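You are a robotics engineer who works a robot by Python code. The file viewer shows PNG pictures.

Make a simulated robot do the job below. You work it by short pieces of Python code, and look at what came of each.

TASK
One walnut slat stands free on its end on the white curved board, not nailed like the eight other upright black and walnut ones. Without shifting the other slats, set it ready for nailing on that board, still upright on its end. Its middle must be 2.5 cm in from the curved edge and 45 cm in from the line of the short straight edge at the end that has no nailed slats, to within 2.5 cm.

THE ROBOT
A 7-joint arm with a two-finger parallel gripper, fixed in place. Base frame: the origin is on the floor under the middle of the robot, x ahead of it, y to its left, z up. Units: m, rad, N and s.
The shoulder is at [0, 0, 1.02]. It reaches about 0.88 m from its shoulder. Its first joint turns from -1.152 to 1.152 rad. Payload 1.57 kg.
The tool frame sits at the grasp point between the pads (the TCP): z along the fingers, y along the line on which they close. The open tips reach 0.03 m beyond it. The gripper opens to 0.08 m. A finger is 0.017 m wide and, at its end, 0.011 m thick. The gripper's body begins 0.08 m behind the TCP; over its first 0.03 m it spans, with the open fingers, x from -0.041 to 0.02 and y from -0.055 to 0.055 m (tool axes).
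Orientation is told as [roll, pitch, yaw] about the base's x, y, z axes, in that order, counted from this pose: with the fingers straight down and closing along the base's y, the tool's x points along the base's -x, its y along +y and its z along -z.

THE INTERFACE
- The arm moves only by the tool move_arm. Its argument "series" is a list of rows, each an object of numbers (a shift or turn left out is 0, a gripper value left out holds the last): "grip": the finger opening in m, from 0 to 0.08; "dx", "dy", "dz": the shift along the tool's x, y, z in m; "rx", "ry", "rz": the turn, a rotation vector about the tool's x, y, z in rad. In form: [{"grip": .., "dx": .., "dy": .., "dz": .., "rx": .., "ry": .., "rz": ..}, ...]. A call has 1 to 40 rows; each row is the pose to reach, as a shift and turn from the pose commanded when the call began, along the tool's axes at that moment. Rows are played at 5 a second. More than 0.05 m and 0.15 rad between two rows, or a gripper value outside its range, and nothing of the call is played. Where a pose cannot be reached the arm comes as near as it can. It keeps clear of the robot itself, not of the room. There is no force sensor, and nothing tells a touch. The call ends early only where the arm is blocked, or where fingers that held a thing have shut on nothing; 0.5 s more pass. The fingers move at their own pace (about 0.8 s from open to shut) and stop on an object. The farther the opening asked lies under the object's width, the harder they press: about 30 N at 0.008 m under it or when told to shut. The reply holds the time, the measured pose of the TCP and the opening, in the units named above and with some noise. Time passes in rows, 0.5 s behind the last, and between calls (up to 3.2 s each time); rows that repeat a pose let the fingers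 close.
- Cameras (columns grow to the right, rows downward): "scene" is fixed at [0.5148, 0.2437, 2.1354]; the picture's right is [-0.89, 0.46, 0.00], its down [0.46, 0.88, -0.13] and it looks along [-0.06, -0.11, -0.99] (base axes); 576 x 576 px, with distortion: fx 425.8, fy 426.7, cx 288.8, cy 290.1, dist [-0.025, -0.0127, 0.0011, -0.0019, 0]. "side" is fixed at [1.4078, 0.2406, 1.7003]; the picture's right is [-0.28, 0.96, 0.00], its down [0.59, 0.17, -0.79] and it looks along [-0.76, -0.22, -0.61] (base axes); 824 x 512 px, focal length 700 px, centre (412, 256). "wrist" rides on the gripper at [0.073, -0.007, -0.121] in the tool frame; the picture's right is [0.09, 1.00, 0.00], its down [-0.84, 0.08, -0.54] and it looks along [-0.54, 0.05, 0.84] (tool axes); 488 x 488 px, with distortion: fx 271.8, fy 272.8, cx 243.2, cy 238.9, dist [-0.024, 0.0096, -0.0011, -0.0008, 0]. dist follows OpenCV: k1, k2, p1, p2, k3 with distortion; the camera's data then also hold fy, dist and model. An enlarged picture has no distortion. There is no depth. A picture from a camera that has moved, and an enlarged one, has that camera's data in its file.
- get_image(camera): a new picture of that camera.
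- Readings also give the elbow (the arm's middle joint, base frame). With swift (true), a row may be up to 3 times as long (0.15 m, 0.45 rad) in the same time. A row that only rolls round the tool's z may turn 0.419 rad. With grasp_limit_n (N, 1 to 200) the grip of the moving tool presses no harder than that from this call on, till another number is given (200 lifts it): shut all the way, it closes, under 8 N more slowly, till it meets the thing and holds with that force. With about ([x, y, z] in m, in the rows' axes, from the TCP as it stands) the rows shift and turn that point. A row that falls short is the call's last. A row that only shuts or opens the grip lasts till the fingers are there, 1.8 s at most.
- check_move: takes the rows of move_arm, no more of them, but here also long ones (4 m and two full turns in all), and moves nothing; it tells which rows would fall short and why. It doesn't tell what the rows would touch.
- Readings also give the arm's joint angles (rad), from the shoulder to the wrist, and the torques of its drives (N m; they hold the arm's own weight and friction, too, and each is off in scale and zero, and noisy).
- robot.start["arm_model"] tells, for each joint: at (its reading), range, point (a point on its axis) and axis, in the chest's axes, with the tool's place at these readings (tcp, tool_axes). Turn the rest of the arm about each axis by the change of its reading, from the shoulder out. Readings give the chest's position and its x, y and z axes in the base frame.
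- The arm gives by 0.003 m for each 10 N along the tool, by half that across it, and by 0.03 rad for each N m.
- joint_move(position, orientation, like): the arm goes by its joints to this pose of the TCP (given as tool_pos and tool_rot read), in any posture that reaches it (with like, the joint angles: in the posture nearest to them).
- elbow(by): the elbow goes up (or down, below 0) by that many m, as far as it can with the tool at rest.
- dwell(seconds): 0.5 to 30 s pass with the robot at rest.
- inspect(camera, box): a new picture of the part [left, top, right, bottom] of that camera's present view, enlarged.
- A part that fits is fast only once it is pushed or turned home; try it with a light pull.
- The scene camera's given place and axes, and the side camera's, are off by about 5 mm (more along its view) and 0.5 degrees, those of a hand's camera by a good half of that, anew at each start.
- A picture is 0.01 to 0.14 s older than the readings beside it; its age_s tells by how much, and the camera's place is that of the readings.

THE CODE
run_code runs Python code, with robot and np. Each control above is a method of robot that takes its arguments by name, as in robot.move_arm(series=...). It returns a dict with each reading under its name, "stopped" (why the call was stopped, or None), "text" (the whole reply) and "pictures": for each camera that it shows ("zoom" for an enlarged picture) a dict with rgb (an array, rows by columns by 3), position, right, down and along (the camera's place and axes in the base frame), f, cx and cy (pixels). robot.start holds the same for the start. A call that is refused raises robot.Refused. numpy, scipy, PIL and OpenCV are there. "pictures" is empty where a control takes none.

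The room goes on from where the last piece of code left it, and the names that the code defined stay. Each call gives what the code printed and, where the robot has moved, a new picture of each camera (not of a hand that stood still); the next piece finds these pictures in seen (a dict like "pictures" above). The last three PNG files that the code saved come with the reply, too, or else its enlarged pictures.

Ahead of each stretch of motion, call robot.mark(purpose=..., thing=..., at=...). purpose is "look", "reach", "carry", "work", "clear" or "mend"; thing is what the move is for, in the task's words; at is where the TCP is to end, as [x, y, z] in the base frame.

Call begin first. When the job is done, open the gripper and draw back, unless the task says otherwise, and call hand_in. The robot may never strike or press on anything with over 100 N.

Request:
begin()

```text
The code runs in /workdir/runs/start0.
time: 0.0
tool_pos: [0.385, 0.0526, 1.2174]
tool_rot: [0.0, 0.0, -0.002]
opening: 0.08
joint angles: [-0.136, 0.209, -0.01, 1.258, 0.0, 1.686, 0.136]
joint torques: [-0.2, -7.69, -5.24, -3.49, 0.03, -0.01, 0.01]
elbow: [0.0998, 0.0138, 1.3763]
chest position: [0.0007, 0.0009, 1.0195]
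chest axes: [[1.0, 0.0, 0.0], [0.0, 1.0, 0.0], [0.0, 0.0, 1.0]]
at 0 s; pictures: scene, wrist, side
```

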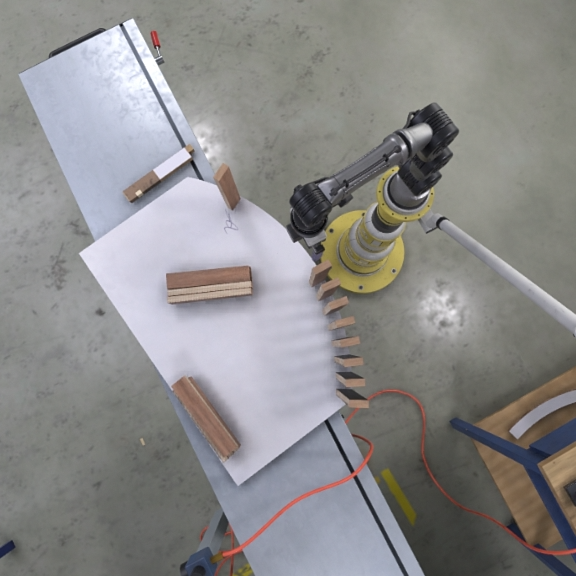

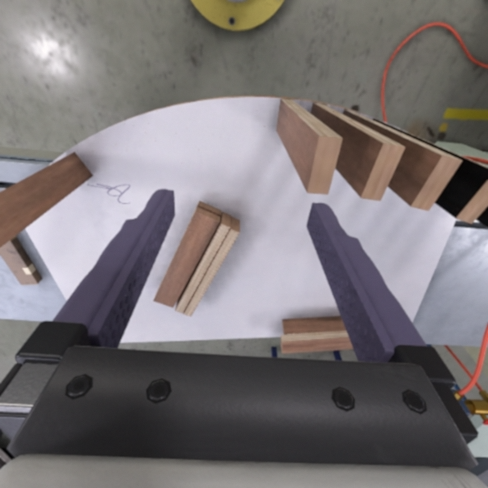

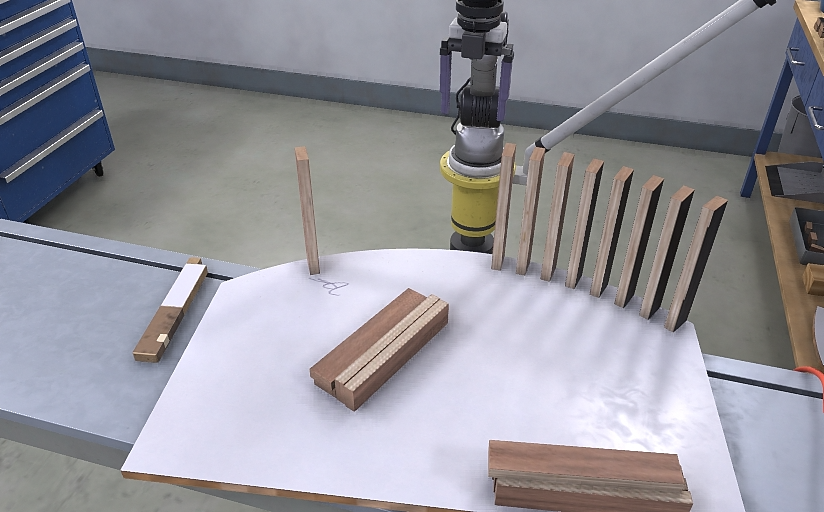

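```python
import numpy as np, cv2
from PIL import Image
print(robot.start.keys())
for k,v in robot.start.items():
    if k not in ('pictures',): print(k, v)
for c,p in robot.start['pictures'].items():
    print(c, {k:(v if k!='rgb' else v.shape) for k,v in p.items()})
z1=robot.inspect(camera='scene', box=[60,140,380,460])
print({k:(v if k!='rgb' else v.shape) for k,v in z1['pictures']['zoom'].items()})
z2=robot.inspect(camera='scene', box=[170,150,290,270])
z3=robot.inspect(camera='side', box=[200,130,400,330])
```

```text
dict_keys(['stopped', 'text', 'time', 'tool_pos', 'tool_rot', 'opening', 'joint angles', 'joint torques', 'elbow', 'chest position', 'chest axes', 'pictures', 'arm_model'])
stopped None
text time: 0.0
tool_pos: [0.385, 0.0526, 1.2174]
tool_rot: [0.0, 0.0, -0.002]
opening: 0.08
joint angles: [-0.136, 0.209, -0.01, 1.258, 0.0, 1.686, 0.136]
joint torques: [-0.2, -7.69, -5.24, -3.49, 0.03, -0.01, 0.01]
elbow: [0.0998, 0.0138, 1.3763]
chest position: [0.0007, 0.0009, 1.0195]
chest axes: [[1.0, 0.0, 0.0], [0.0, 1.0, 0.0], [0.0, 0.0, 1.0]]
time 0.0
tool_pos [0.385, 0.0526, 1.2174]
tool_rot [0.0, 0.0, -0.002]
opening 0.08
joint angles [-0.136, 0.209, -0.01, 1.258, 0.0, 1.686, 0.136]
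joint torques [-0.2, -7.69, -5.24, -3.49, 0.03, -0.01, 0.01]
elbow [0.0998, 0.0138, 1.3763]
chest position [0.0007, 0.0009, 1.0195]
chest axes [[1.0, 0.0, 0.0], [0.0, 1.0, 0.0], [0.0, 0.0, 1.0]]
arm_model {'at': [-0.13683, 0.20909, -0.011, 1.25786, 0.00017, 1.68546, 0.13683], 'range': [[-1.11701, 1.11701], [-1.46608, 2.05949], [-0.45379, 1.65806], [0.03491, 2.56563], [-2.86234, 2.86234], [-2.00713, 2.00713], [-3.00197, 3.00197]], 'point': [[0.0, 0.0, -0.118], [0.0, 0.0, 0.0], [0.038, 0.0052, 0.1808], [0.1019, 0.014, 0.3563], [0.1901, 0.0262, 0.3955], [0.3844, 0.0529, 0.4181], [0.3844, 0.0529, 0.3521]], 'axis': [[0.0, 0.0, -1.0], [-0.1364, 0.9907, 0.0], [-0.1364, 0.9907, 0.0], [-0.1364, 0.9907, 0.0], [0.9841, 0.1355, 0.1146], [-0.1364, 0.9907, 0.0001], [0.0003, 0.0002, -1.0]], 'slides': [False, False, False, False, False, False, False], 'tcp': [0.3844, 0.053, 0.1971], 'tool_axes': [[-1.0, -0.0001, -0.0003], [-0.0001, 1.0, 0.0002], [0.0003, 0.0002, -1.0]]}
scene {'position': array([0.5148, 0.2437, 2.1354]), 'right': array([-0.8856,  0.4644,  0.    ]), 'down': array([ 0.4605,  0.8782, -0.1291]), 'along': array([-0.0599, -0.1143, -0.9916]), 'f': 425.8, 'cx': 288.8, 'cy': 290.1, 'fy': 426.7, 'dist': array([-0.025 , -0.0127,  0.0011, -0.0019,  0.    ]), 'model': 'radial', 'age_s': 0.018, 'rgb': (576, 576, 3)}
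wrist {'position': array([0.3108, 0.0467, 1.3385]), 'right': array([-9.100e-02,  9.958e-01,  9.000e-04]), 'down': array([0.8375, 0.076 , 0.5412]), 'along': array([ 0.5389,  0.05  , -0.8408]), 'f': 271.8, 'cx': 243.2, 'cy': 238.9, 'fy': 272.8, 'dist': array([-0.024 ,  0.0096, -0.0011, -0.0008,  0.    ]), 'model': 'radial', 'age_s': 0.038, 'rgb': (488, 488, 3)}
side {'position': array([1.4078, 0.2406, 1.7003]), 'right': array([-0.2825,  0.9593,  0.    ]), 'down': array([ 0.5854,  0.1724, -0.7922]), 'along': array([-0.76  , -0.2238, -0.6102]), 'f': 699.6, 'cx': 412.0, 'cy': 256.0, 'age_s': 0.025, 'rgb': (512, 824, 3)}
{'position': array([0.5148, 0.2437, 2.1354]), 'right': array([-0.8856,  0.4644,  0.    ]), 'down': array([ 0.4605,  0.8782, -0.1291]), 'along': array([-0.0599, -0.1143, -0.9916]), 'f': 759.4, 'cx': 412.1, 'cy': 270.5, 'age_s': 0.018, 'rgb': (576, 576, 3)}
at 0 s; pictures: 002_zoom.png, 003_zoom.png, 004_zoom.png
```

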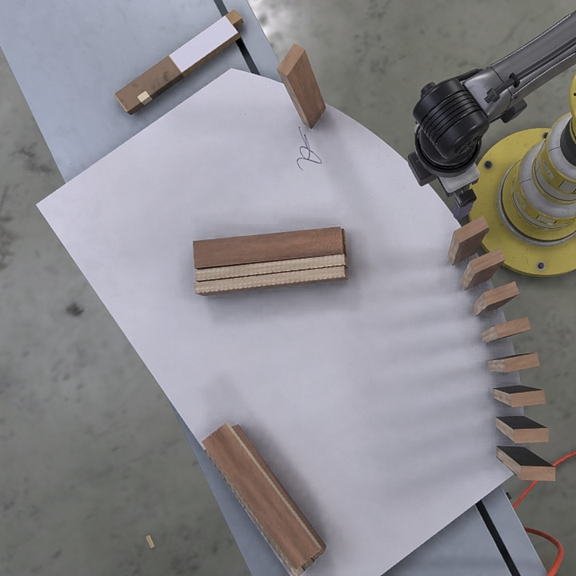

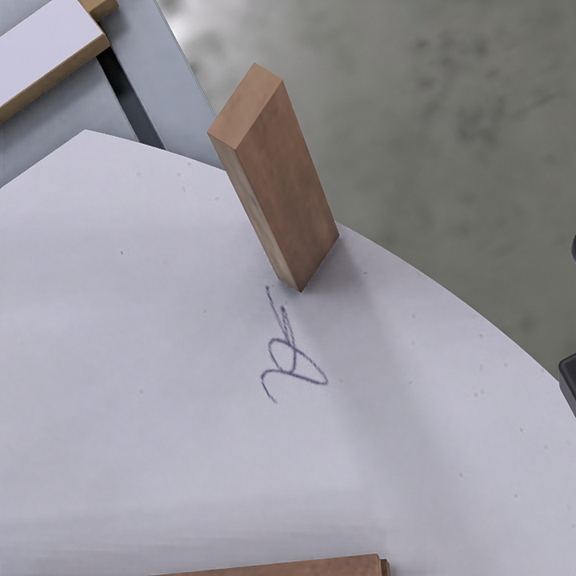

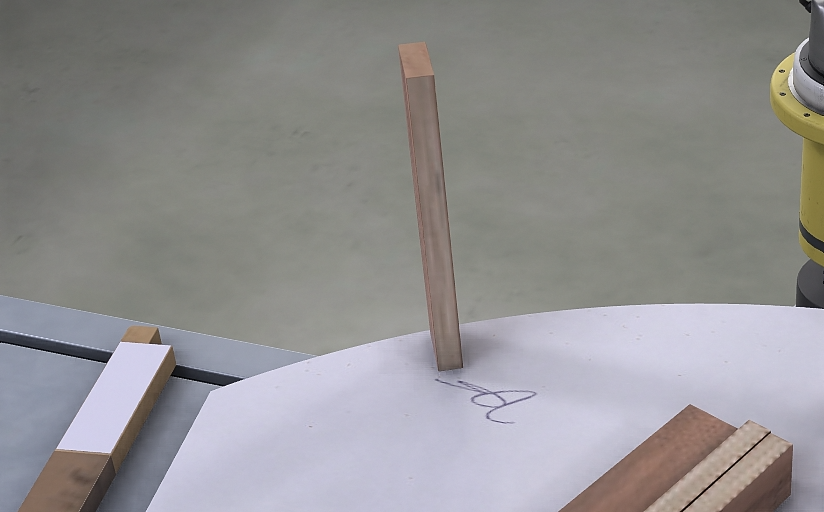

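```python
def ray(p,u,v):
    f=p['f']; fy=p.get('fy',f)
    if 'dist' in p and p['dist'] is not None:
        K=np.array([[f,0,p['cx']],[0,fy,p['cy']],[0,0,1]])
        x,y=cv2.undistortPoints(np.array([[[u,v]]],float),K,np.array(p['dist'],float))[0,0]
    else:
        x=(u-p['cx'])/f; y=(v-p['cy'])/fy
    d=x*np.array(p['right'])+y*np.array(p['down'])+np.array(p['along'])
    return np.array(p['position']), d/np.linalg.norm(d)
def proj(p,X):
    X=np.atleast_2d(np.array(X,float))-p['position']
    c=np.stack([X@p['right'],X@p['down'],X@p['along']],1)
    f=p['f']; fy=p.get('fy',f)
    K=np.array([[f,0,p['cx']],[0,fy,p['cy']],[0,0,1]])
    d=np.array(p['dist'],float) if 'dist' in p else np.zeros(5)
    return cv2.projectPoints(c,np.zeros(3),np.zeros(3),K,d)[0][:,0]
def tri(*obs):
    A=np.zeros((3,3));b=np.zeros(3);R=[ray(*o) for o in obs]
    for o,d in R:
        M=np.eye(3)-np.outer(d,d);A+=M;b+=M@o
    X=np.linalg.solve(A,b)
    return X.round(4),[round(float(np.linalg.norm(np.cross(X-o,d))),4) for o,d in R]
def onz(p,u,v,z):
    o,d=ray(p,u,v); return (o+d*(z-o[2])/d[2])
S=robot.start['pictures']
Z1=z1['pictures']['zoom'];Z2=z2['pictures']['zoom'];Z3=z3['pictures']['zoom']
print('corner curved/short',tri((Z2,85,129),(Z3,211,390)))
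print('corner back',tri((Z1,36,204),(S['side'],121,470)))
print('other corner',tri((S['scene'],346,404),(S['side'],693,322)))
print('slat bottom front right',tri((Z2,300,292),(Z3,463,369)))
print('top front right',tri((Z2,234,150),(Z3,434,75)))
print('top front left',tri((Z2,208,133),(Z3,406,78)))
print('top back left',tri((Z2,254,63),(Z3,399,44)))
print('top back right',tri((Z2,282,80),(Z3,426,42)))
za=robot.inspect(camera='side', box=[470,130,750,340])['pictures']['zoom']
zb=robot.inspect(camera='scene', box=[270,230,400,360])['pictures']['zoom']
zc=robot.inspect(camera='wrist', box=[0,60,340,400])['pictures']['zoom']
```

```text
corner curved/short (array([ 0.5538, -0.3701,  0.872 ]), [0.0072, 0.0072])
corner back (array([ 0.9551, -0.3084,  0.8674]), [0.0069, 0.0069])
other corner (array([0.4466, 0.4571, 0.8965]), [0.0077, 0.0077])
slat bottom front right (array([ 0.4787, -0.2068,  0.8711]), [0.0063, 0.0063])
top front right (array([ 0.4822, -0.2042,  1.1188]), [0.0062, 0.0062])
top front left (array([ 0.4903, -0.2197,  1.1182]), [0.0068, 0.0068])
top back left (array([ 0.4518, -0.242 ,  1.1193]), [0.0064, 0.0064])
top back right (array([ 0.4429, -0.2268,  1.1186]), [0.0061, 0.0061])
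at 0 s; pictures: 005_zoom.png, 006_zoom.png, 007_zoom.png
```

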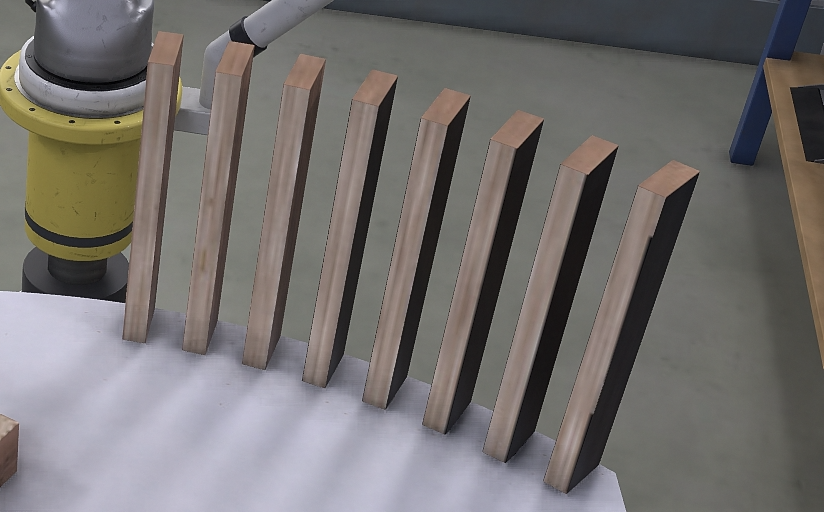

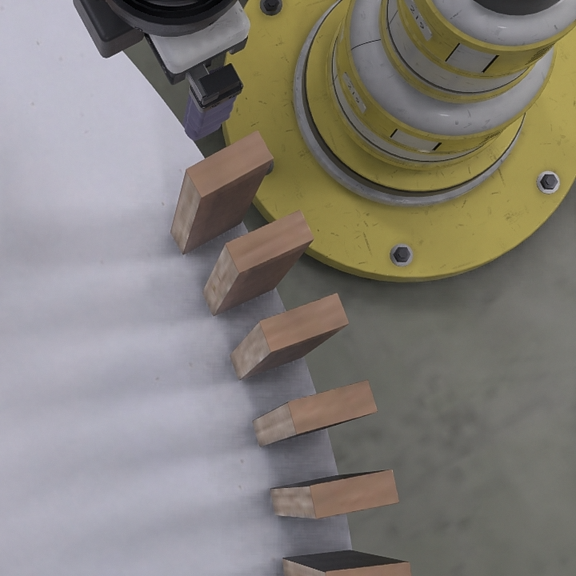

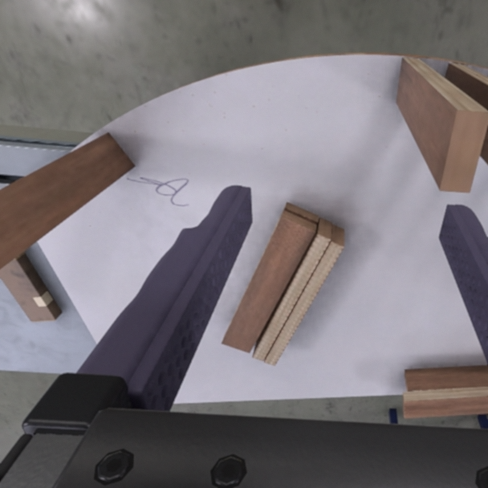

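```python
zd=robot.inspect(camera='wrist', box=[265,85,385,205])['pictures']['zoom']
ze=robot.inspect(camera='wrist', box=[30,120,150,240])['pictures']['zoom']
zf=robot.inspect(camera='wrist', box=[135,190,265,320])['pictures']['zoom']
```

```text
at 0 s; pictures: 008_zoom.png, 009_zoom.png, 010_zoom.png
```

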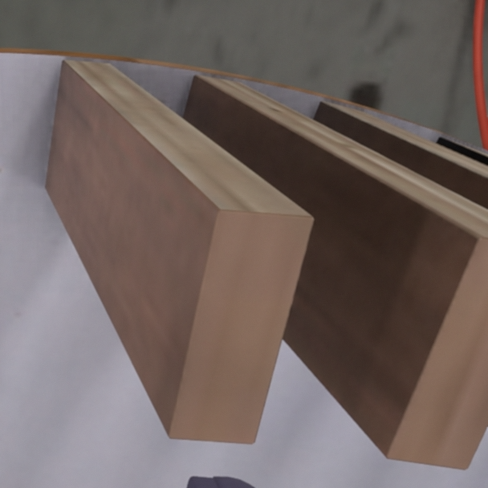

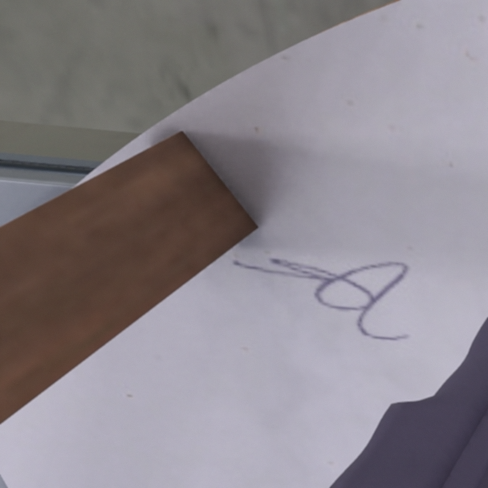

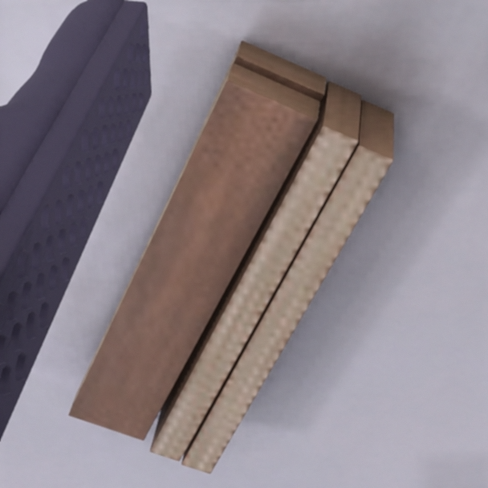

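```python
zg=robot.inspect(camera='side', box=[280,280,480,420])['pictures']['zoom']
zh=robot.inspect(camera='scene', box=[158,235,262,339])['pictures']['zoom']
zi=robot.inspect(camera='side', box=[400,30,560,130])['pictures']['zoom']
```

```text
at 0 s; pictures: 011_zoom.png, 012_zoom.png, 013_zoom.png
```

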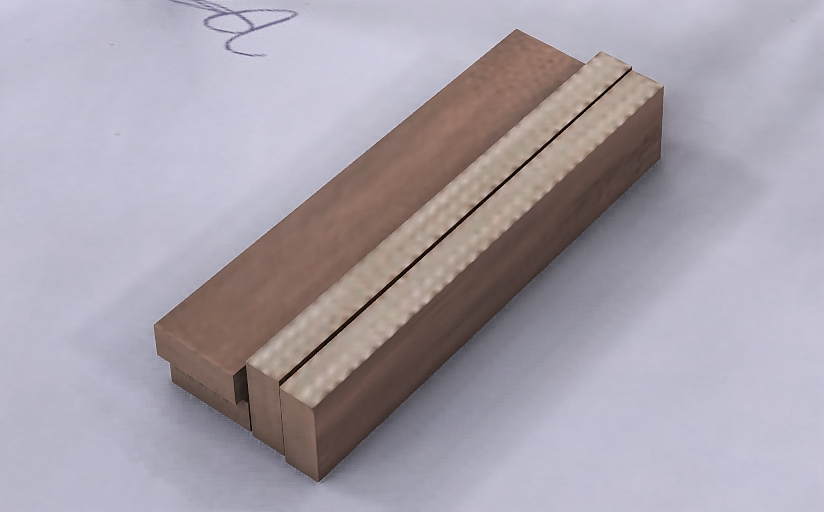

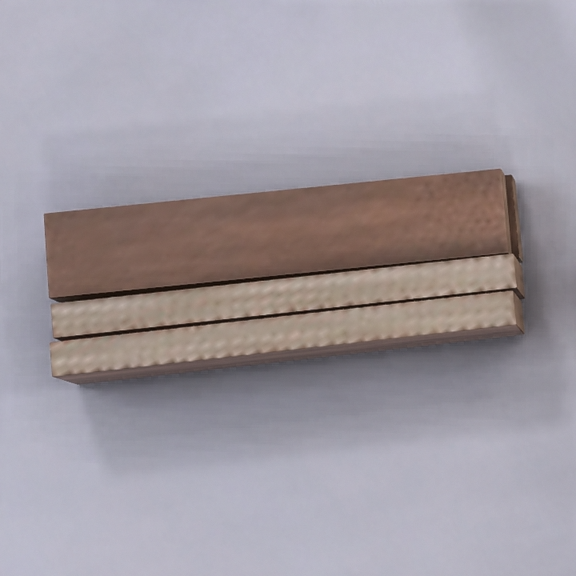

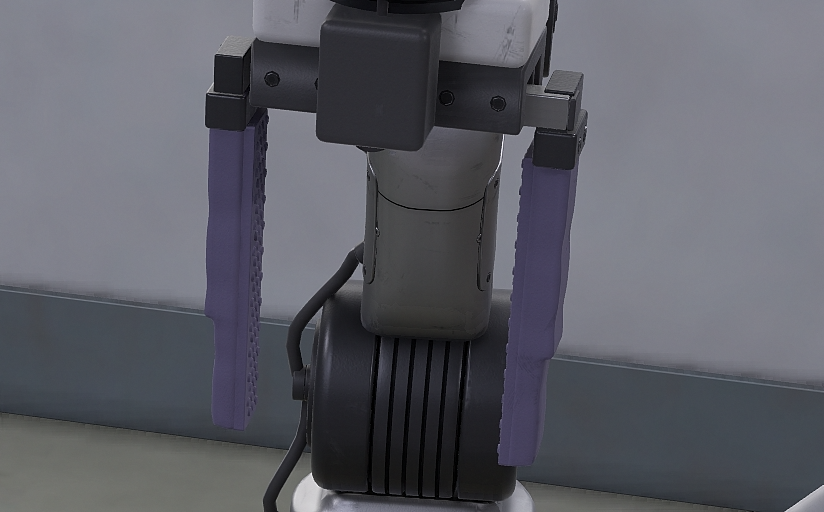

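```python
from scipy.optimize import least_squares
from scipy.spatial.transform import Rotation as Rot
zj=robot.inspect(camera='scene', box=[60,230,120,290])['pictures']['zoom']
zk=robot.inspect(camera='side', box=[90,430,200,500])['pictures']['zoom']
OBS={
'fb_pp':[('scene',Z2,300,292),('side',Z3,463,369),('wrist',ze,258,227)],
'fb_mp':[('scene',Z2,340,236),('wrist',ze,183,131)],
'scr1':[('scene',Z2,276,402),('side',Z3,513,422),('wrist',ze,408,336)],
'scr2':[('scene',Z2,267,287),('side',Z3,437,380),('wrist',ze,234,262)],
'st1':[('side',zg,154,324),('scene',zh,44,213),('wrist',zf,69,414)],
'st2':[('side',zg,518,29),('scene',zh,501,169),('wrist',zf,229,80)],
'st3':[('side',zg,314,407),('scene',zh,52,377),('wrist',zf,211,473)],
'st4':[('side',zg,663,86),('scene',zh,517,324),('wrist',zf,393,159)],
'n_mm':[('wrist',zd,219,209),('side',za,157,32),('scene',zb,257,131)],
'n_mp':[('wrist',zd,314,217),('side',za,183,34),('scene',zb,273,158)],
'n_pp':[('wrist',zd,255,443),('side',za,175,66),('scene',zb,201,196)],
'n_pm':[('wrist',zd,168,437),('side',za,148,64),('scene',zb,186,169)],
'nb_pm':[('wrist',zd,45,187),('side',za,122,339),('scene',zb,171,233)],
'nb_pp':[('side',za,145,342),('scene',zb,184,254)],
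'c1':[('scene',Z2,85,129),('side',Z3,211,390)],
'c2':[('scene',Z1,36,204),('side',S['side'],121,470)],
'ft_pp':[('scene',Z2,234,150),('side',Z3,434,75)],
'ft_pm':[('scene',Z2,208,133),('side',Z3,406,78)],
'ft_mm':[('scene',Z2,254,63),('side',Z3,399,44)],
'ft_mp':[('scene',Z2,282,80),('side',Z3,426,42)],
}
cams=['scene','side','wrist']
def corr(p,c):
    R=Rot.from_rotvec(c[3:]).as_matrix(); q=dict(p)
    q['position']=p['position']+c[:3]
    for k in('right','down','along'): q[k]=R@p[k]
    return q
names=list(OBS)
X0=np.array([tri(*[o[1:] for o in OBS[n]])[0] for n in names])
board=['fb_pp','fb_mp','scr1','scr2','nb_pm','nb_pp','c1','c2']
def res(x):
    C=x[:18].reshape(3,6); X=x[19:].reshape(-1,3); r=[]
    for i,c in enumerate(cams):
        s=0.6 if c=='wrist' else 1
        r+=list(C[i,:3]/(0.004*s))+list(C[i,3:]/(0.006*s))
    for n,P in zip(names,X):
        for c,p,u,v in OBS[n]:
            r+=list((proj(corr(p,C[cams.index(c)]),P)[0]-[u,v])/max(1.0,0.3*p['f']/S[c]['f']))
        if n in board: r.append((P[2]-x[18])/0.0005)
    return np.array(r)
sol=least_squares(res,np.r_[np.zeros(18),0.87,X0.ravel()])
C=sol.x[:18].reshape(3,6);zb0=sol.x[18];P=dict(zip(names,sol.x[19:].reshape(-1,3)))
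print(C.round(4),zb0,sol.cost)
for n in names: print(n,P[n].round(4))
print(proj(corr(zi,C[1]),[[0.39,0.0126,1.1874],[0.39,0.0926,1.1874]]),proj(zi,[[0.39,0.0126,1.1874],[0.39,0.0926,1.1874]]))
```

```text
[[ 0.0048  0.0014 -0.0001 -0.0025 -0.0082 -0.0006]
 [-0.0014  0.002   0.0001  0.0011  0.0023 -0.0069]
 [-0.0012 -0.0012  0.      0.0005 -0.0027  0.0013]] 0.8927526976949951 10.92304937282182
fb_pp [ 0.493  -0.1941  0.8926]
fb_mp [ 0.4544 -0.2157  0.8928]
scr1 [ 0.5386 -0.1378  0.8928]
scr2 [ 0.5099 -0.2074  0.8927]
st1 [ 0.7472 -0.1052  0.9273]
st2 [ 0.5261 -0.0142  0.9279]
st3 [ 0.7785 -0.0239  0.9363]
st4 [0.5558 0.0627 0.9364]
n_mm [0.3488 0.1051 1.132 ]
n_mp [0.3485 0.1224 1.1328]
n_pp [0.3929 0.1236 1.1322]
n_pm [0.3935 0.1059 1.1314]
nb_pm [0.3923 0.1054 0.8928]
nb_pp [0.3909 0.1226 0.8928]
c1 [ 0.5658 -0.355   0.8929]
c2 [ 0.9609 -0.2942  0.8927]
ft_pp [ 0.4943 -0.1928  1.1331]
ft_pm [ 0.5022 -0.2082  1.1326]
ft_mm [ 0.4643 -0.2298  1.1338]
ft_mp [ 0.4555 -0.2148  1.1331]
[[247.78190547 444.57703594]
 [496.50621739 476.7826969 ]] [[280.4664654  436.61785305]
 [529.45097533 469.2199751 ]]
at 0 s; pictures: 014_zoom.png, 015_zoom.png
```

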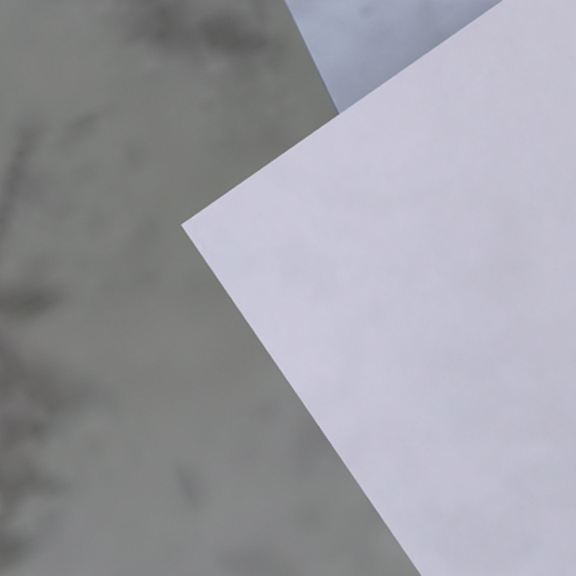

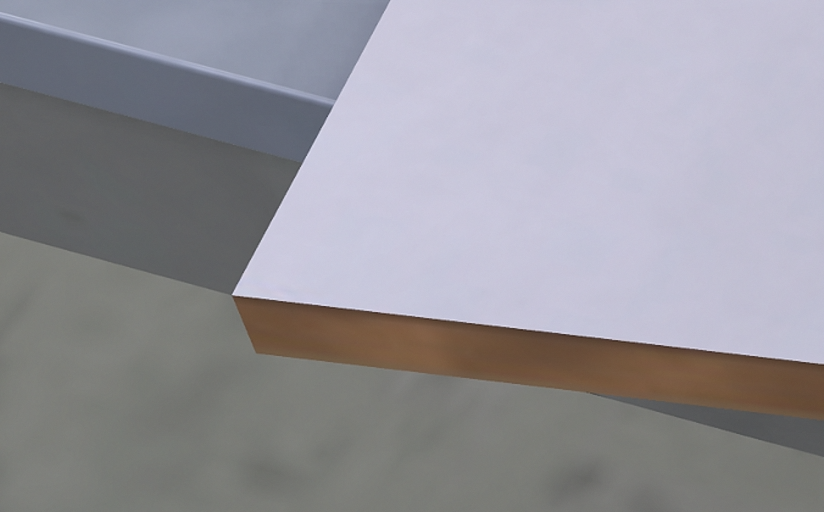

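```python
OBS['c2']=[('scene',zj,181,225),('side',zk,232,295)]
def res2(x):
    C=x[:18].reshape(3,6)
    r=(proj(corr(zi,C[1]),[[0.39,0.0126,1.1874],[0.39,0.0926,1.1874]])-np.array([[246,431],[499,465]])).ravel()/5
    return np.r_[res(x),r]
sol=least_squares(res2,sol.x)
C=sol.x[:18].reshape(3,6);zb0=sol.x[18];P=dict(zip(names,sol.x[19:].reshape(-1,3)))
print(C.round(4),zb0,sol.cost)
for n in names: print(n,P[n].round(4))
zl=robot.inspect(camera='side', box=[320,200,520,324])['pictures']['zoom']
g=cv2.GaussianBlur(zl['rgb'][:,:,2].astype(float),(0,0),1.2)
E=[];im=zl['rgb'].copy()
for u in range(10,700,20):
    col=g[170:260,u]; v=170+np.argmax(np.diff(col))+0.5
    E.append(onz(corr(zl,C[1]),u,v,zb0)); cv2.circle(im,(u,int(v)),2,(255,0,0),-1)
E=np.array(E); print(E[:,:2].round(4))
Ew=np.array([onz(corr(zc,C[2]),u,v,zb0) for u,v in[(150,100),(200,80),(250,66),(300,58),(350,55),(395,56)]]+[onz(corr(zd,C[2]),u,v,zb0) for u,v in[(2,53),(58,55),(160,66),(280,86)]])
print(Ew.round(4))
Image.fromarray(im).save('edge.png')
```

```text
[[ 0.0048  0.002  -0.001  -0.0024 -0.0097 -0.0012]
 [ 0.0001  0.0024 -0.0005  0.0012  0.0005 -0.007 ]
 [-0.0006 -0.0014 -0.0022  0.0017 -0.0035  0.0013]] 0.8891645206056001 12.615349153165317
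fb_pp [ 0.4945 -0.1944  0.889 ]
fb_mp [ 0.4558 -0.216   0.8892]
scr1 [ 0.5402 -0.138   0.8892]
scr2 [ 0.5114 -0.2076  0.8891]
st1 [ 0.7491 -0.1052  0.9243]
st2 [ 0.5278 -0.0141  0.9246]
st3 [ 0.7805 -0.0238  0.9335]
st4 [0.5576 0.0631 0.9332]
n_mm [0.3499 0.1056 1.1287]
n_mp [0.3495 0.123  1.1295]
n_pp [0.3941 0.124  1.1291]
n_pm [0.3947 0.1063 1.1282]
nb_pm [0.3937 0.1059 0.8892]
nb_pp [0.3925 0.1231 0.8892]
c1 [ 0.5673 -0.3556  0.8893]
c2 [ 0.964  -0.2952  0.889 ]
ft_pp [ 0.4954 -0.193   1.13  ]
ft_pm [ 0.5033 -0.2084  1.1295]
ft_mm [ 0.4653 -0.23    1.1306]
ft_mp [ 0.4565 -0.215   1.1299]
[[ 0.443  -0.2096]
 [ 0.4377 -0.2019]
 [ 0.433  -0.1938]
 [ 0.4283 -0.1858]
 [ 0.4243 -0.1774]
 [ 0.4195 -0.1693]
 [ 0.4155 -0.1609]
 [ 0.4115 -0.1525]
 [ 0.4075 -0.1441]
 [ 0.4034 -0.1357]
 [ 0.3994 -0.1272]
 [ 0.3961 -0.1185]
 [ 0.3927 -0.1098]
 [ 0.3887 -0.1013]
 [ 0.3861 -0.0923]
 [ 0.3827 -0.0836]
 [ 0.3794 -0.0748]
 [ 0.3768 -0.0658]
 [ 0.3742 -0.0568]
 [ 0.3716 -0.0479]
 [ 0.369  -0.0389]
 [ 0.3664 -0.0299]
 [ 0.3646 -0.0207]
 [ 0.362  -0.0117]
 [ 0.3602 -0.0026]
 [ 0.3583  0.0066]
 [ 0.3565  0.0158]
 [ 0.3554  0.0251]
 [ 0.3543  0.0344]
 [ 0.3525  0.0435]
 [ 0.3514  0.0528]
 [ 0.3503  0.0621]
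 [ 0.35    0.0715]
 [ 0.349   0.0807]
 [ 0.3486  0.09  ]]
[[ 4.162e-01 -1.628e-01  8.892e-01]
 [ 3.907e-01 -1.059e-01  8.892e-01]
 [ 3.722e-01 -5.220e-02  8.892e-01]
 [ 3.599e-01 -1.000e-04  8.892e-01]
 [ 3.523e-01  5.130e-02  8.892e-01]
 [ 3.490e-01  9.780e-02  8.892e-01]
 [ 3.493e-01  8.290e-02  8.892e-01]
 [ 3.481e-01  1.033e-01  8.892e-01]
 [ 3.482e-01  1.413e-01  8.892e-01]
 [ 3.506e-01  1.870e-01  8.892e-01]]
at 0 s; pictures: edge.png
```

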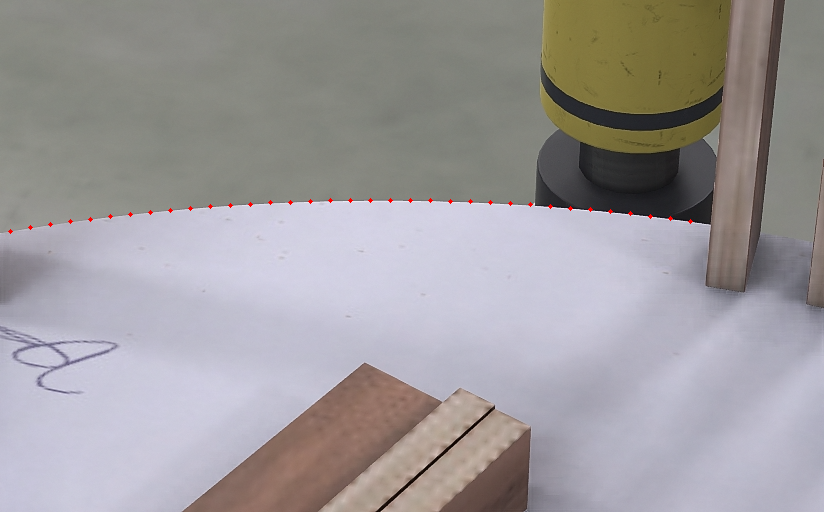

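```python
pts=np.r_[E[:,:2],Ew[:,:2],[P['c1'][:2]]]
cs=least_squares(lambda x:np.linalg.norm(pts-x[:2],axis=1)-x[2],[1,0.1,0.65]);cc,Rr=cs.x[:2],cs.x[2]
print(cc,Rr,np.abs(cs.fun).max())
d=(P['c2']-P['c1'])[:2];d/=np.linalg.norm(d);nrm=np.array([-d[1],d[0]])
from scipy.optimize import brentq
pa=lambda a,ins=0.025: cc-(Rr-ins)*np.array([np.cos(a),np.sin(a)])
aT=brentq(lambda a:(pa(a)-P['c1'][:2])@nrm-0.45,-0.3,0.6);T=pa(aT)
print('target',T,np.degrees(aT))
N1=np.mean([P[k] for k in('n_mm','n_mp','n_pp','n_pm')],0);print('n1',N1,(N1[:2]-P['c1'][:2])@nrm,Rr-np.linalg.norm(N1[:2]-cc),np.linalg.norm(N1[:2]-T))
N2=np.mean([onz(corr(zb,C[0]),u,v,1.129) for u,v in[(302,211),(314,238),(239,272),(226,243)]],0);print('n2',N2,np.linalg.norm(N2-N1))
F=np.mean([P[k] for k in('ft_mm','ft_mp','ft_pp','ft_pm')],0)
v=P['ft_pp']+P['ft_pm']-P['ft_mm']-P['ft_mp']+P['fb_pp']-P['fb_mp'];aF=np.arctan2(v[1],v[0]);print('free',F,np.degrees(aF),Rr-np.linalg.norm(F[:2]-cc))
R0=np.diag([-1.,1,-1])
def Rof(yaw): return Rot.from_euler('z',yaw).as_matrix()@R0
cmd={'p':np.array([0.385,0.053,1.2172]),'yaw':0.0}
def mkrows(way):
    Rc=Rof(cmd['yaw']);rows=[]
    for p,yaw,g in way:
        dp=Rc.T@(np.array(p)-cmd['p']);rv=Rot.from_matrix(Rc.T@Rof(yaw)).as_rotvec()
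        r=dict(zip(['dx','dy','dz','rx','ry','rz'],map(float,np.r_[dp,rv])))
        if g is not None:r['grip']=float(g)
        rows.append(r)
    return rows
def go(way,**kw):
    r=robot.move_arm(series=mkrows(way),**kw)
    cmd['p']=np.array(way[-1][0],float);cmd['yaw']=way[-1][1]
    print(r['text']);return r
sm=lambda t:(lambda s:s*s*(3-2*s))(np.clip(t,0,1))
H=np.array([F[0],F[1],1.185])
n=12
way1=[(np.r_[cmd['p'][:2]+(H[:2]-cmd['p'][:2])*sm(i/n),cmd['p'][2]+(H[2]-cmd['p'][2])*sm((i/n-0.4)/0.6)],aF*sm(i/n),0.05) for i in range(1,n+1)]
print(robot.check_move(series=mkrows(way1+[(np.r_[F[:2],1.12],aF,None),(np.r_[F[:2],1.145],aF,None),(np.r_[T,1.145],aT,None),(np.r_[T,1.12],aT,None),(np.r_[T,1.24],aT,None)]))['text'])
```

```text
[0.98000294 0.12359361] 0.6322890140370612 0.0007124305907397765
target [0.3750535  0.07033837] 5.030924043543886
n1 [0.37205221 0.11471444 1.12888703] 0.49432211902319806 0.024273447108740354 0.04447745401201796
n2 [0.37261862 0.16233359 1.129     ] 0.04762265032789869
free [ 0.48014077 -0.21160305  1.13000057] 29.467617764384897 0.03044269677399858
every row is in reach
at 0 s; pictures: scene, wrist, side
```

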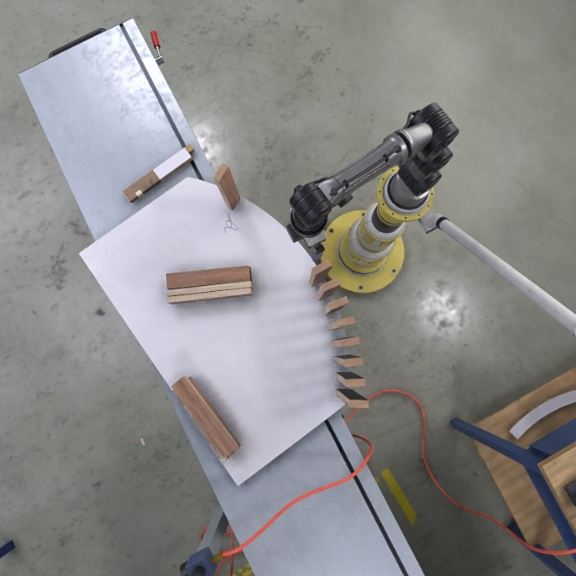

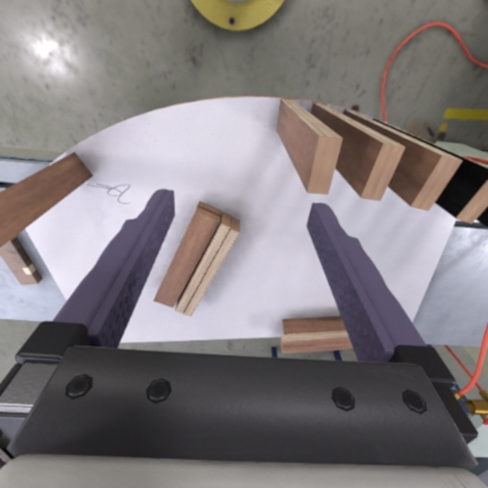

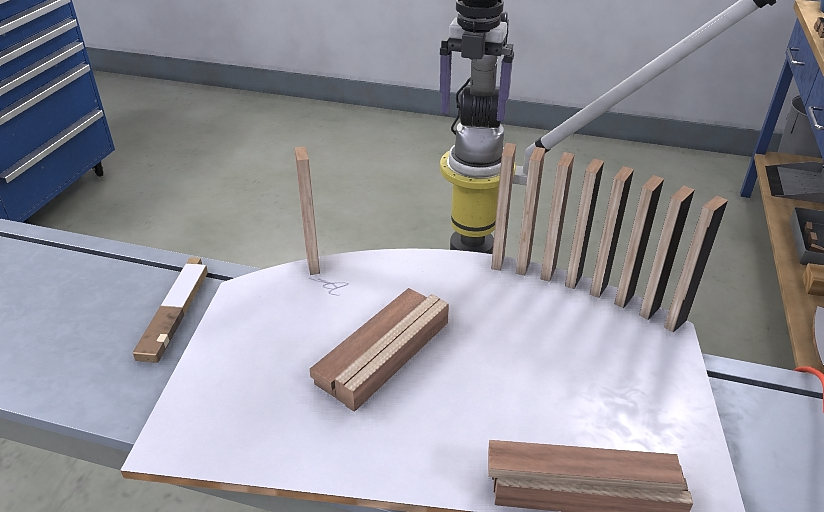

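```python
robot.mark(purpose='reach',thing='free walnut slat',at=[float(F[0]),float(F[1]),1.122])
r=go(way1)
w1=robot.inspect(camera='wrist', box=[160,80,320,240])['pictures']['zoom']
s1=robot.inspect(camera='side', box=[220,70,380,190])['pictures']['zoom']
print(proj(w1,[P[k] for k in('ft_mm','ft_mp','ft_pp','ft_pm')]))
```

```text
time: 2.9
tool_pos: [0.4806, -0.2123, 1.1844]
tool_rot: [0.0, 0.0, 0.516]
opening: 0.0499
joint angles: [0.415, 0.731, -0.103, 0.634, 0.0, 1.876, -0.932]
joint torques: [-0.78, -11.68, -6.54, -3.96, 0.04, 0.11, 0.06]
elbow: [0.2349, -0.1038, 1.2926]
joints allow a turn about the tool's z of: [3.84, -1.92]
chest position: [0.0007, 0.0009, 1.0195]
chest axes: [[1.0, 0.0, 0.0], [0.0, 1.0, 0.0], [0.0, 0.0, 1.0]]
[[217.50084217 239.66458044]
 [298.7490971  245.03619849]
 [276.2070817  427.89967775]
 [205.56926388 418.46870141]]
at 3 s; pictures: scene, wrist, side, 020_zoom.png, 021_zoom.png
```

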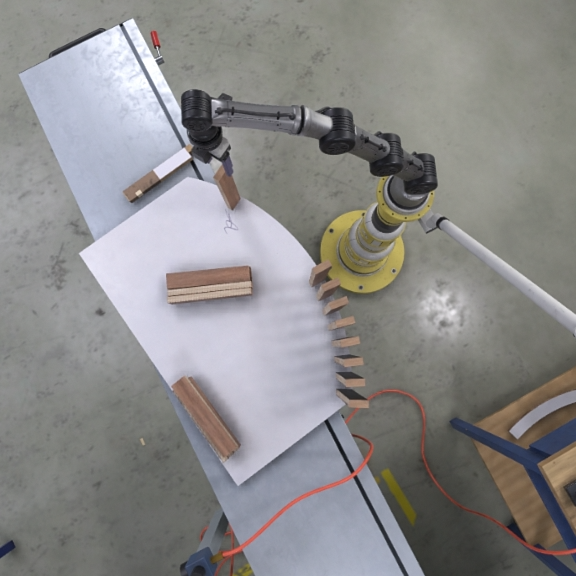

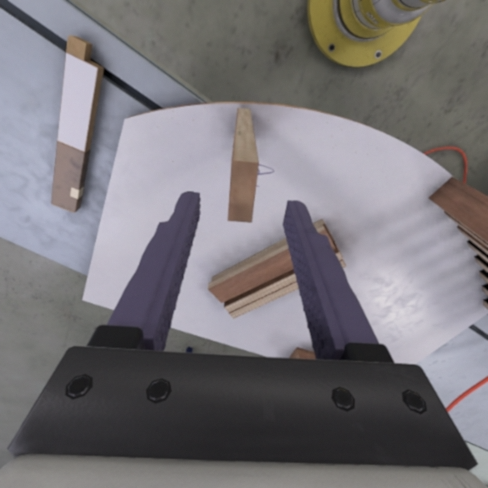

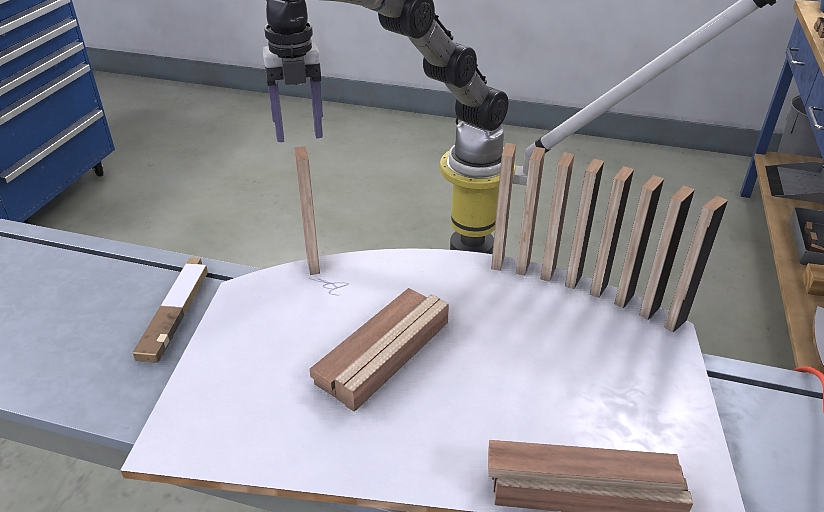

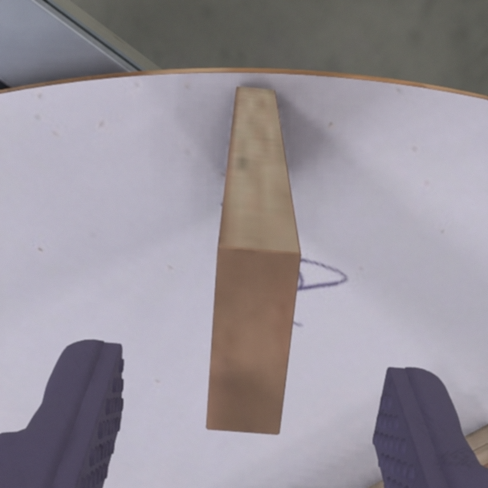

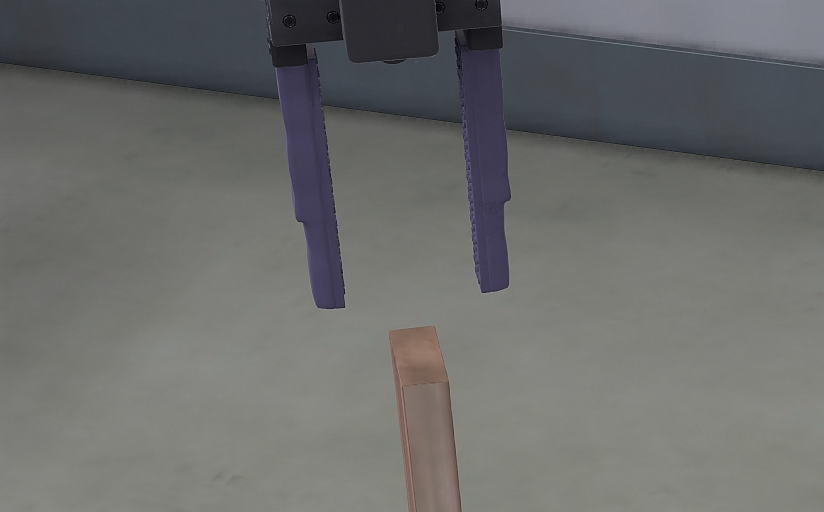

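```python
tp=np.array(r['tool_pos']);Rt=Rof(r['tool_rot'][2])
def wc(yaw):
    Rz=Rot.from_euler('z',yaw).as_matrix();return np.r_[Rz@C[2][:3],Rz@C[2][3:]]
for nm,W in(('raw',w1),('corr',corr(w1,wc(aF)))):
    Q=np.array([onz(W,u,v,1.1295) for u,v in[(218,248),(301,253),(280,434),(206,429)]])
    Qt=(Q-tp)@Rt
    v=Q[2]+Q[3]-Q[0]-Q[1]
    print(nm,Q.mean(0).round(4),Qt.mean(0).round(4),np.degrees(np.arctan2(v[1],v[0])));print(Qt.round(4))
    print('tips',((np.array([onz(W,u,v,tp[2]-0.03) for u,v in[(122,344),(388,367)]])-tp)@Rt).round(4))
    print('foot',((np.array([onz(W,u,v,zb0) for u,v in[(237,86),(275,89)]])-tp)@Rt).round(4))
Sd=corr(s1,C[1])
print('side tips',((np.array([onz(Sd,u,v,tp[2]-0.03) for u,v in[(345,308),(481,293)]])-tp)@Rt).round(4))
print('side top',((np.array([onz(Sd,u,v,1.1295) for u,v in[(389,331),(435,326),(449,381),(402,386)]])-tp)@Rt).round(4))
```

```text
raw [ 0.4817 -0.21    1.1295] [-0.0021  0.0014  0.0549] 29.91133110320658
[[ 0.0199 -0.0076  0.0549]
 [ 0.0205  0.0102  0.0549]
 [-0.0243  0.0106  0.0549]
 [-0.0246 -0.0075  0.0549]]
tips [[ 0.0069 -0.0247  0.03  ]
 [ 0.0069  0.0283  0.03  ]]
foot [[ 0.0216 -0.0086  0.2952]
 [ 0.022   0.0089  0.2952]]
corr [ 0.4816 -0.2113  1.1295] [-0.0013  0.0004  0.0549] 29.990957614249176
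[[ 0.0205 -0.0086  0.0549]
 [ 0.0211  0.0091  0.0549]
 [-0.0233  0.0095  0.0549]
 [-0.0236 -0.0084  0.0549]]
tips [[ 0.0078 -0.0254  0.03  ]
 [ 0.0078  0.0269  0.03  ]]
foot [[ 0.021  -0.0092  0.2952]
 [ 0.0214  0.0082  0.2952]]
side tips [[-0.0011 -0.0251  0.03  ]
 [-0.0012  0.0266  0.03  ]]
side top [[ 0.0231 -0.0084  0.0549]
 [ 0.023   0.0096  0.0549]
 [-0.0215  0.0097  0.0549]
 [-0.0211 -0.0082  0.0549]]
at 3 s; pictures: none, as the robot has not moved
```

```python
G=np.array([F[0]+0.0005,F[1]+0.0001,1.122]);aG=np.radians(29.8)
n=6;p0=cmd['p'].copy();y0=cmd['yaw']
way=[(p0+(G-p0)*sm(i/n),y0+(aG-y0)*sm(i/n),0.036) for i in range(1,n+1)]+[(G,aG,0.0)]
r=go(way,grasp_limit_n=20)
w2=robot.inspect(camera='wrist', box=[140,90,340,290])['pictures']['zoom']
s2=robot.inspect(camera='side', box=[200,130,400,330])['pictures']['zoom']
```

```text
time: 5.5
tool_pos: [0.4806, -0.211, 1.1211]
tool_rot: [0.001, 0.0, 0.516]
opening: 0.0177
joint angles: [0.414, 0.599, 0.028, 0.918, 0.0, 1.597, -0.93]
joint torques: [-0.46, -11.96, -6.64, -3.96, 0.07, 0.01, 0.01]
elbow: [0.2173, -0.0957, 1.3063]
joints allow a turn about the tool's z of: [3.84, -1.92]
chest position: [0.0007, 0.0009, 1.0195]
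chest axes: [[1.0, 0.0, 0.0], [0.0, 1.0, 0.0], [0.0, 0.0, 1.0]]
at 6 s; pictures: scene, wrist, side, 024_zoom.png, 025_zoom.png
```

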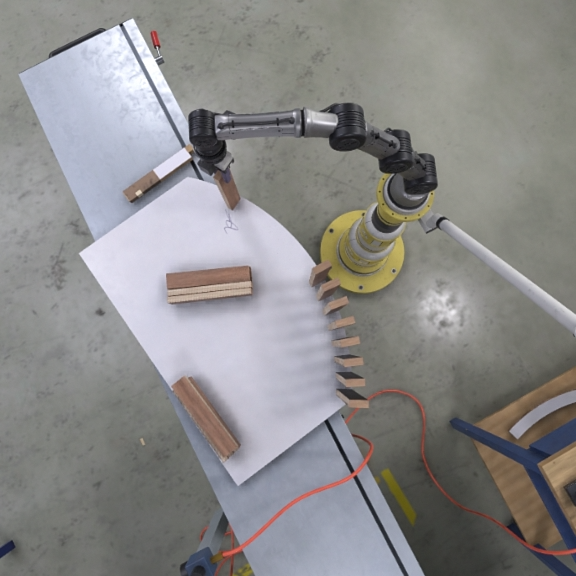

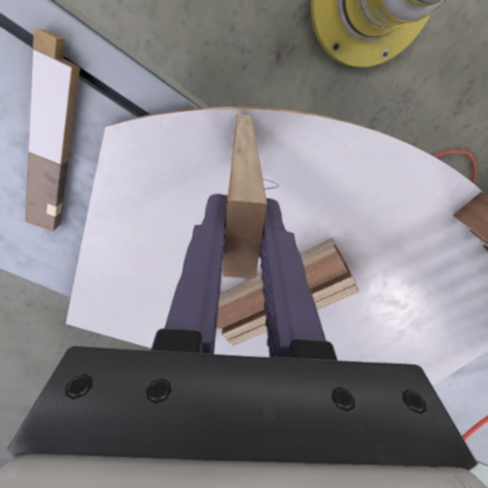

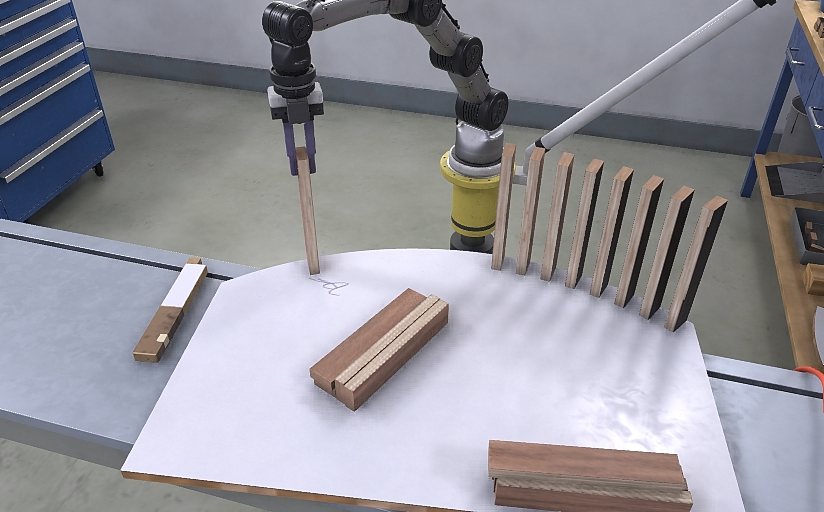

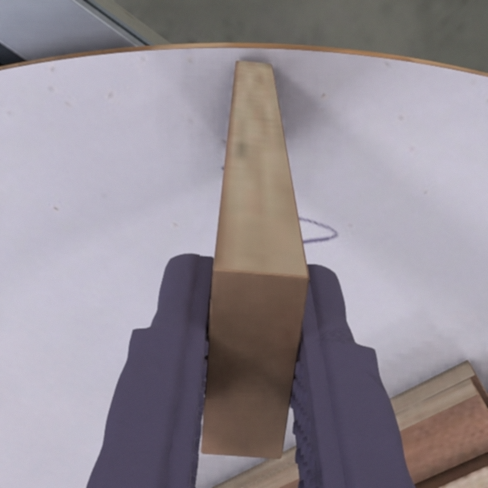

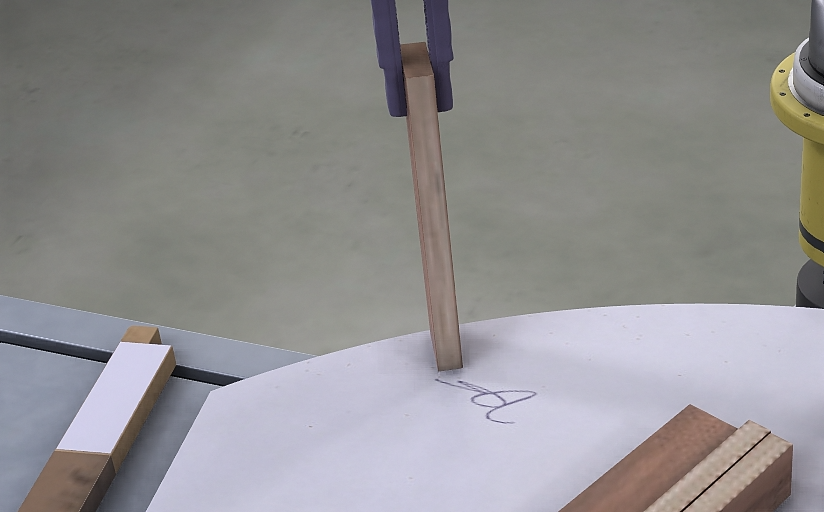

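```python
TT=np.r_[T+np.array([0.0003,-0.001]),1.122]
robot.mark(purpose='carry',thing='free walnut slat',at=[float(x) for x in TT])
n=19;way=[]
for i in range(1,n+1):
    s=sm((i-2)/(n-3))
    z=1.122+0.028*sm(i/4)-0.018*sm((i-14)/5)
    way.append((np.r_[G[:2]+(TT[:2]-G[:2])*s,z],aG+(aT-aG)*s,None))
r=go(way)
w3=robot.inspect(camera='wrist', box=[140,90,340,290])['pictures']['zoom']
s3=robot.inspect(camera='side', box=[380,110,580,310])['pictures']['zoom']
```

```text
time: 9.6
tool_pos: [0.3736, 0.0692, 1.1306]
tool_rot: [0.004, 0.0, 0.085]
opening: 0.0175
joint angles: [-0.182, 0.08, 0.178, 1.491, 0.0, 1.393, 0.096]
joint torques: [-0.33, -7.65, -5.78, -4.07, 0.13, 0.01, 0.0]
elbow: [0.0863, 0.0144, 1.3743]
joints allow a turn about the tool's z of: [2.793, -2.967]
chest position: [0.0007, 0.0009, 1.0195]
chest axes: [[1.0, 0.0, 0.0], [0.0, 1.0, 0.0], [0.0, 0.0, 1.0]]
at 10 s; pictures: scene, wrist, side, 028_zoom.png, 029_zoom.png
```

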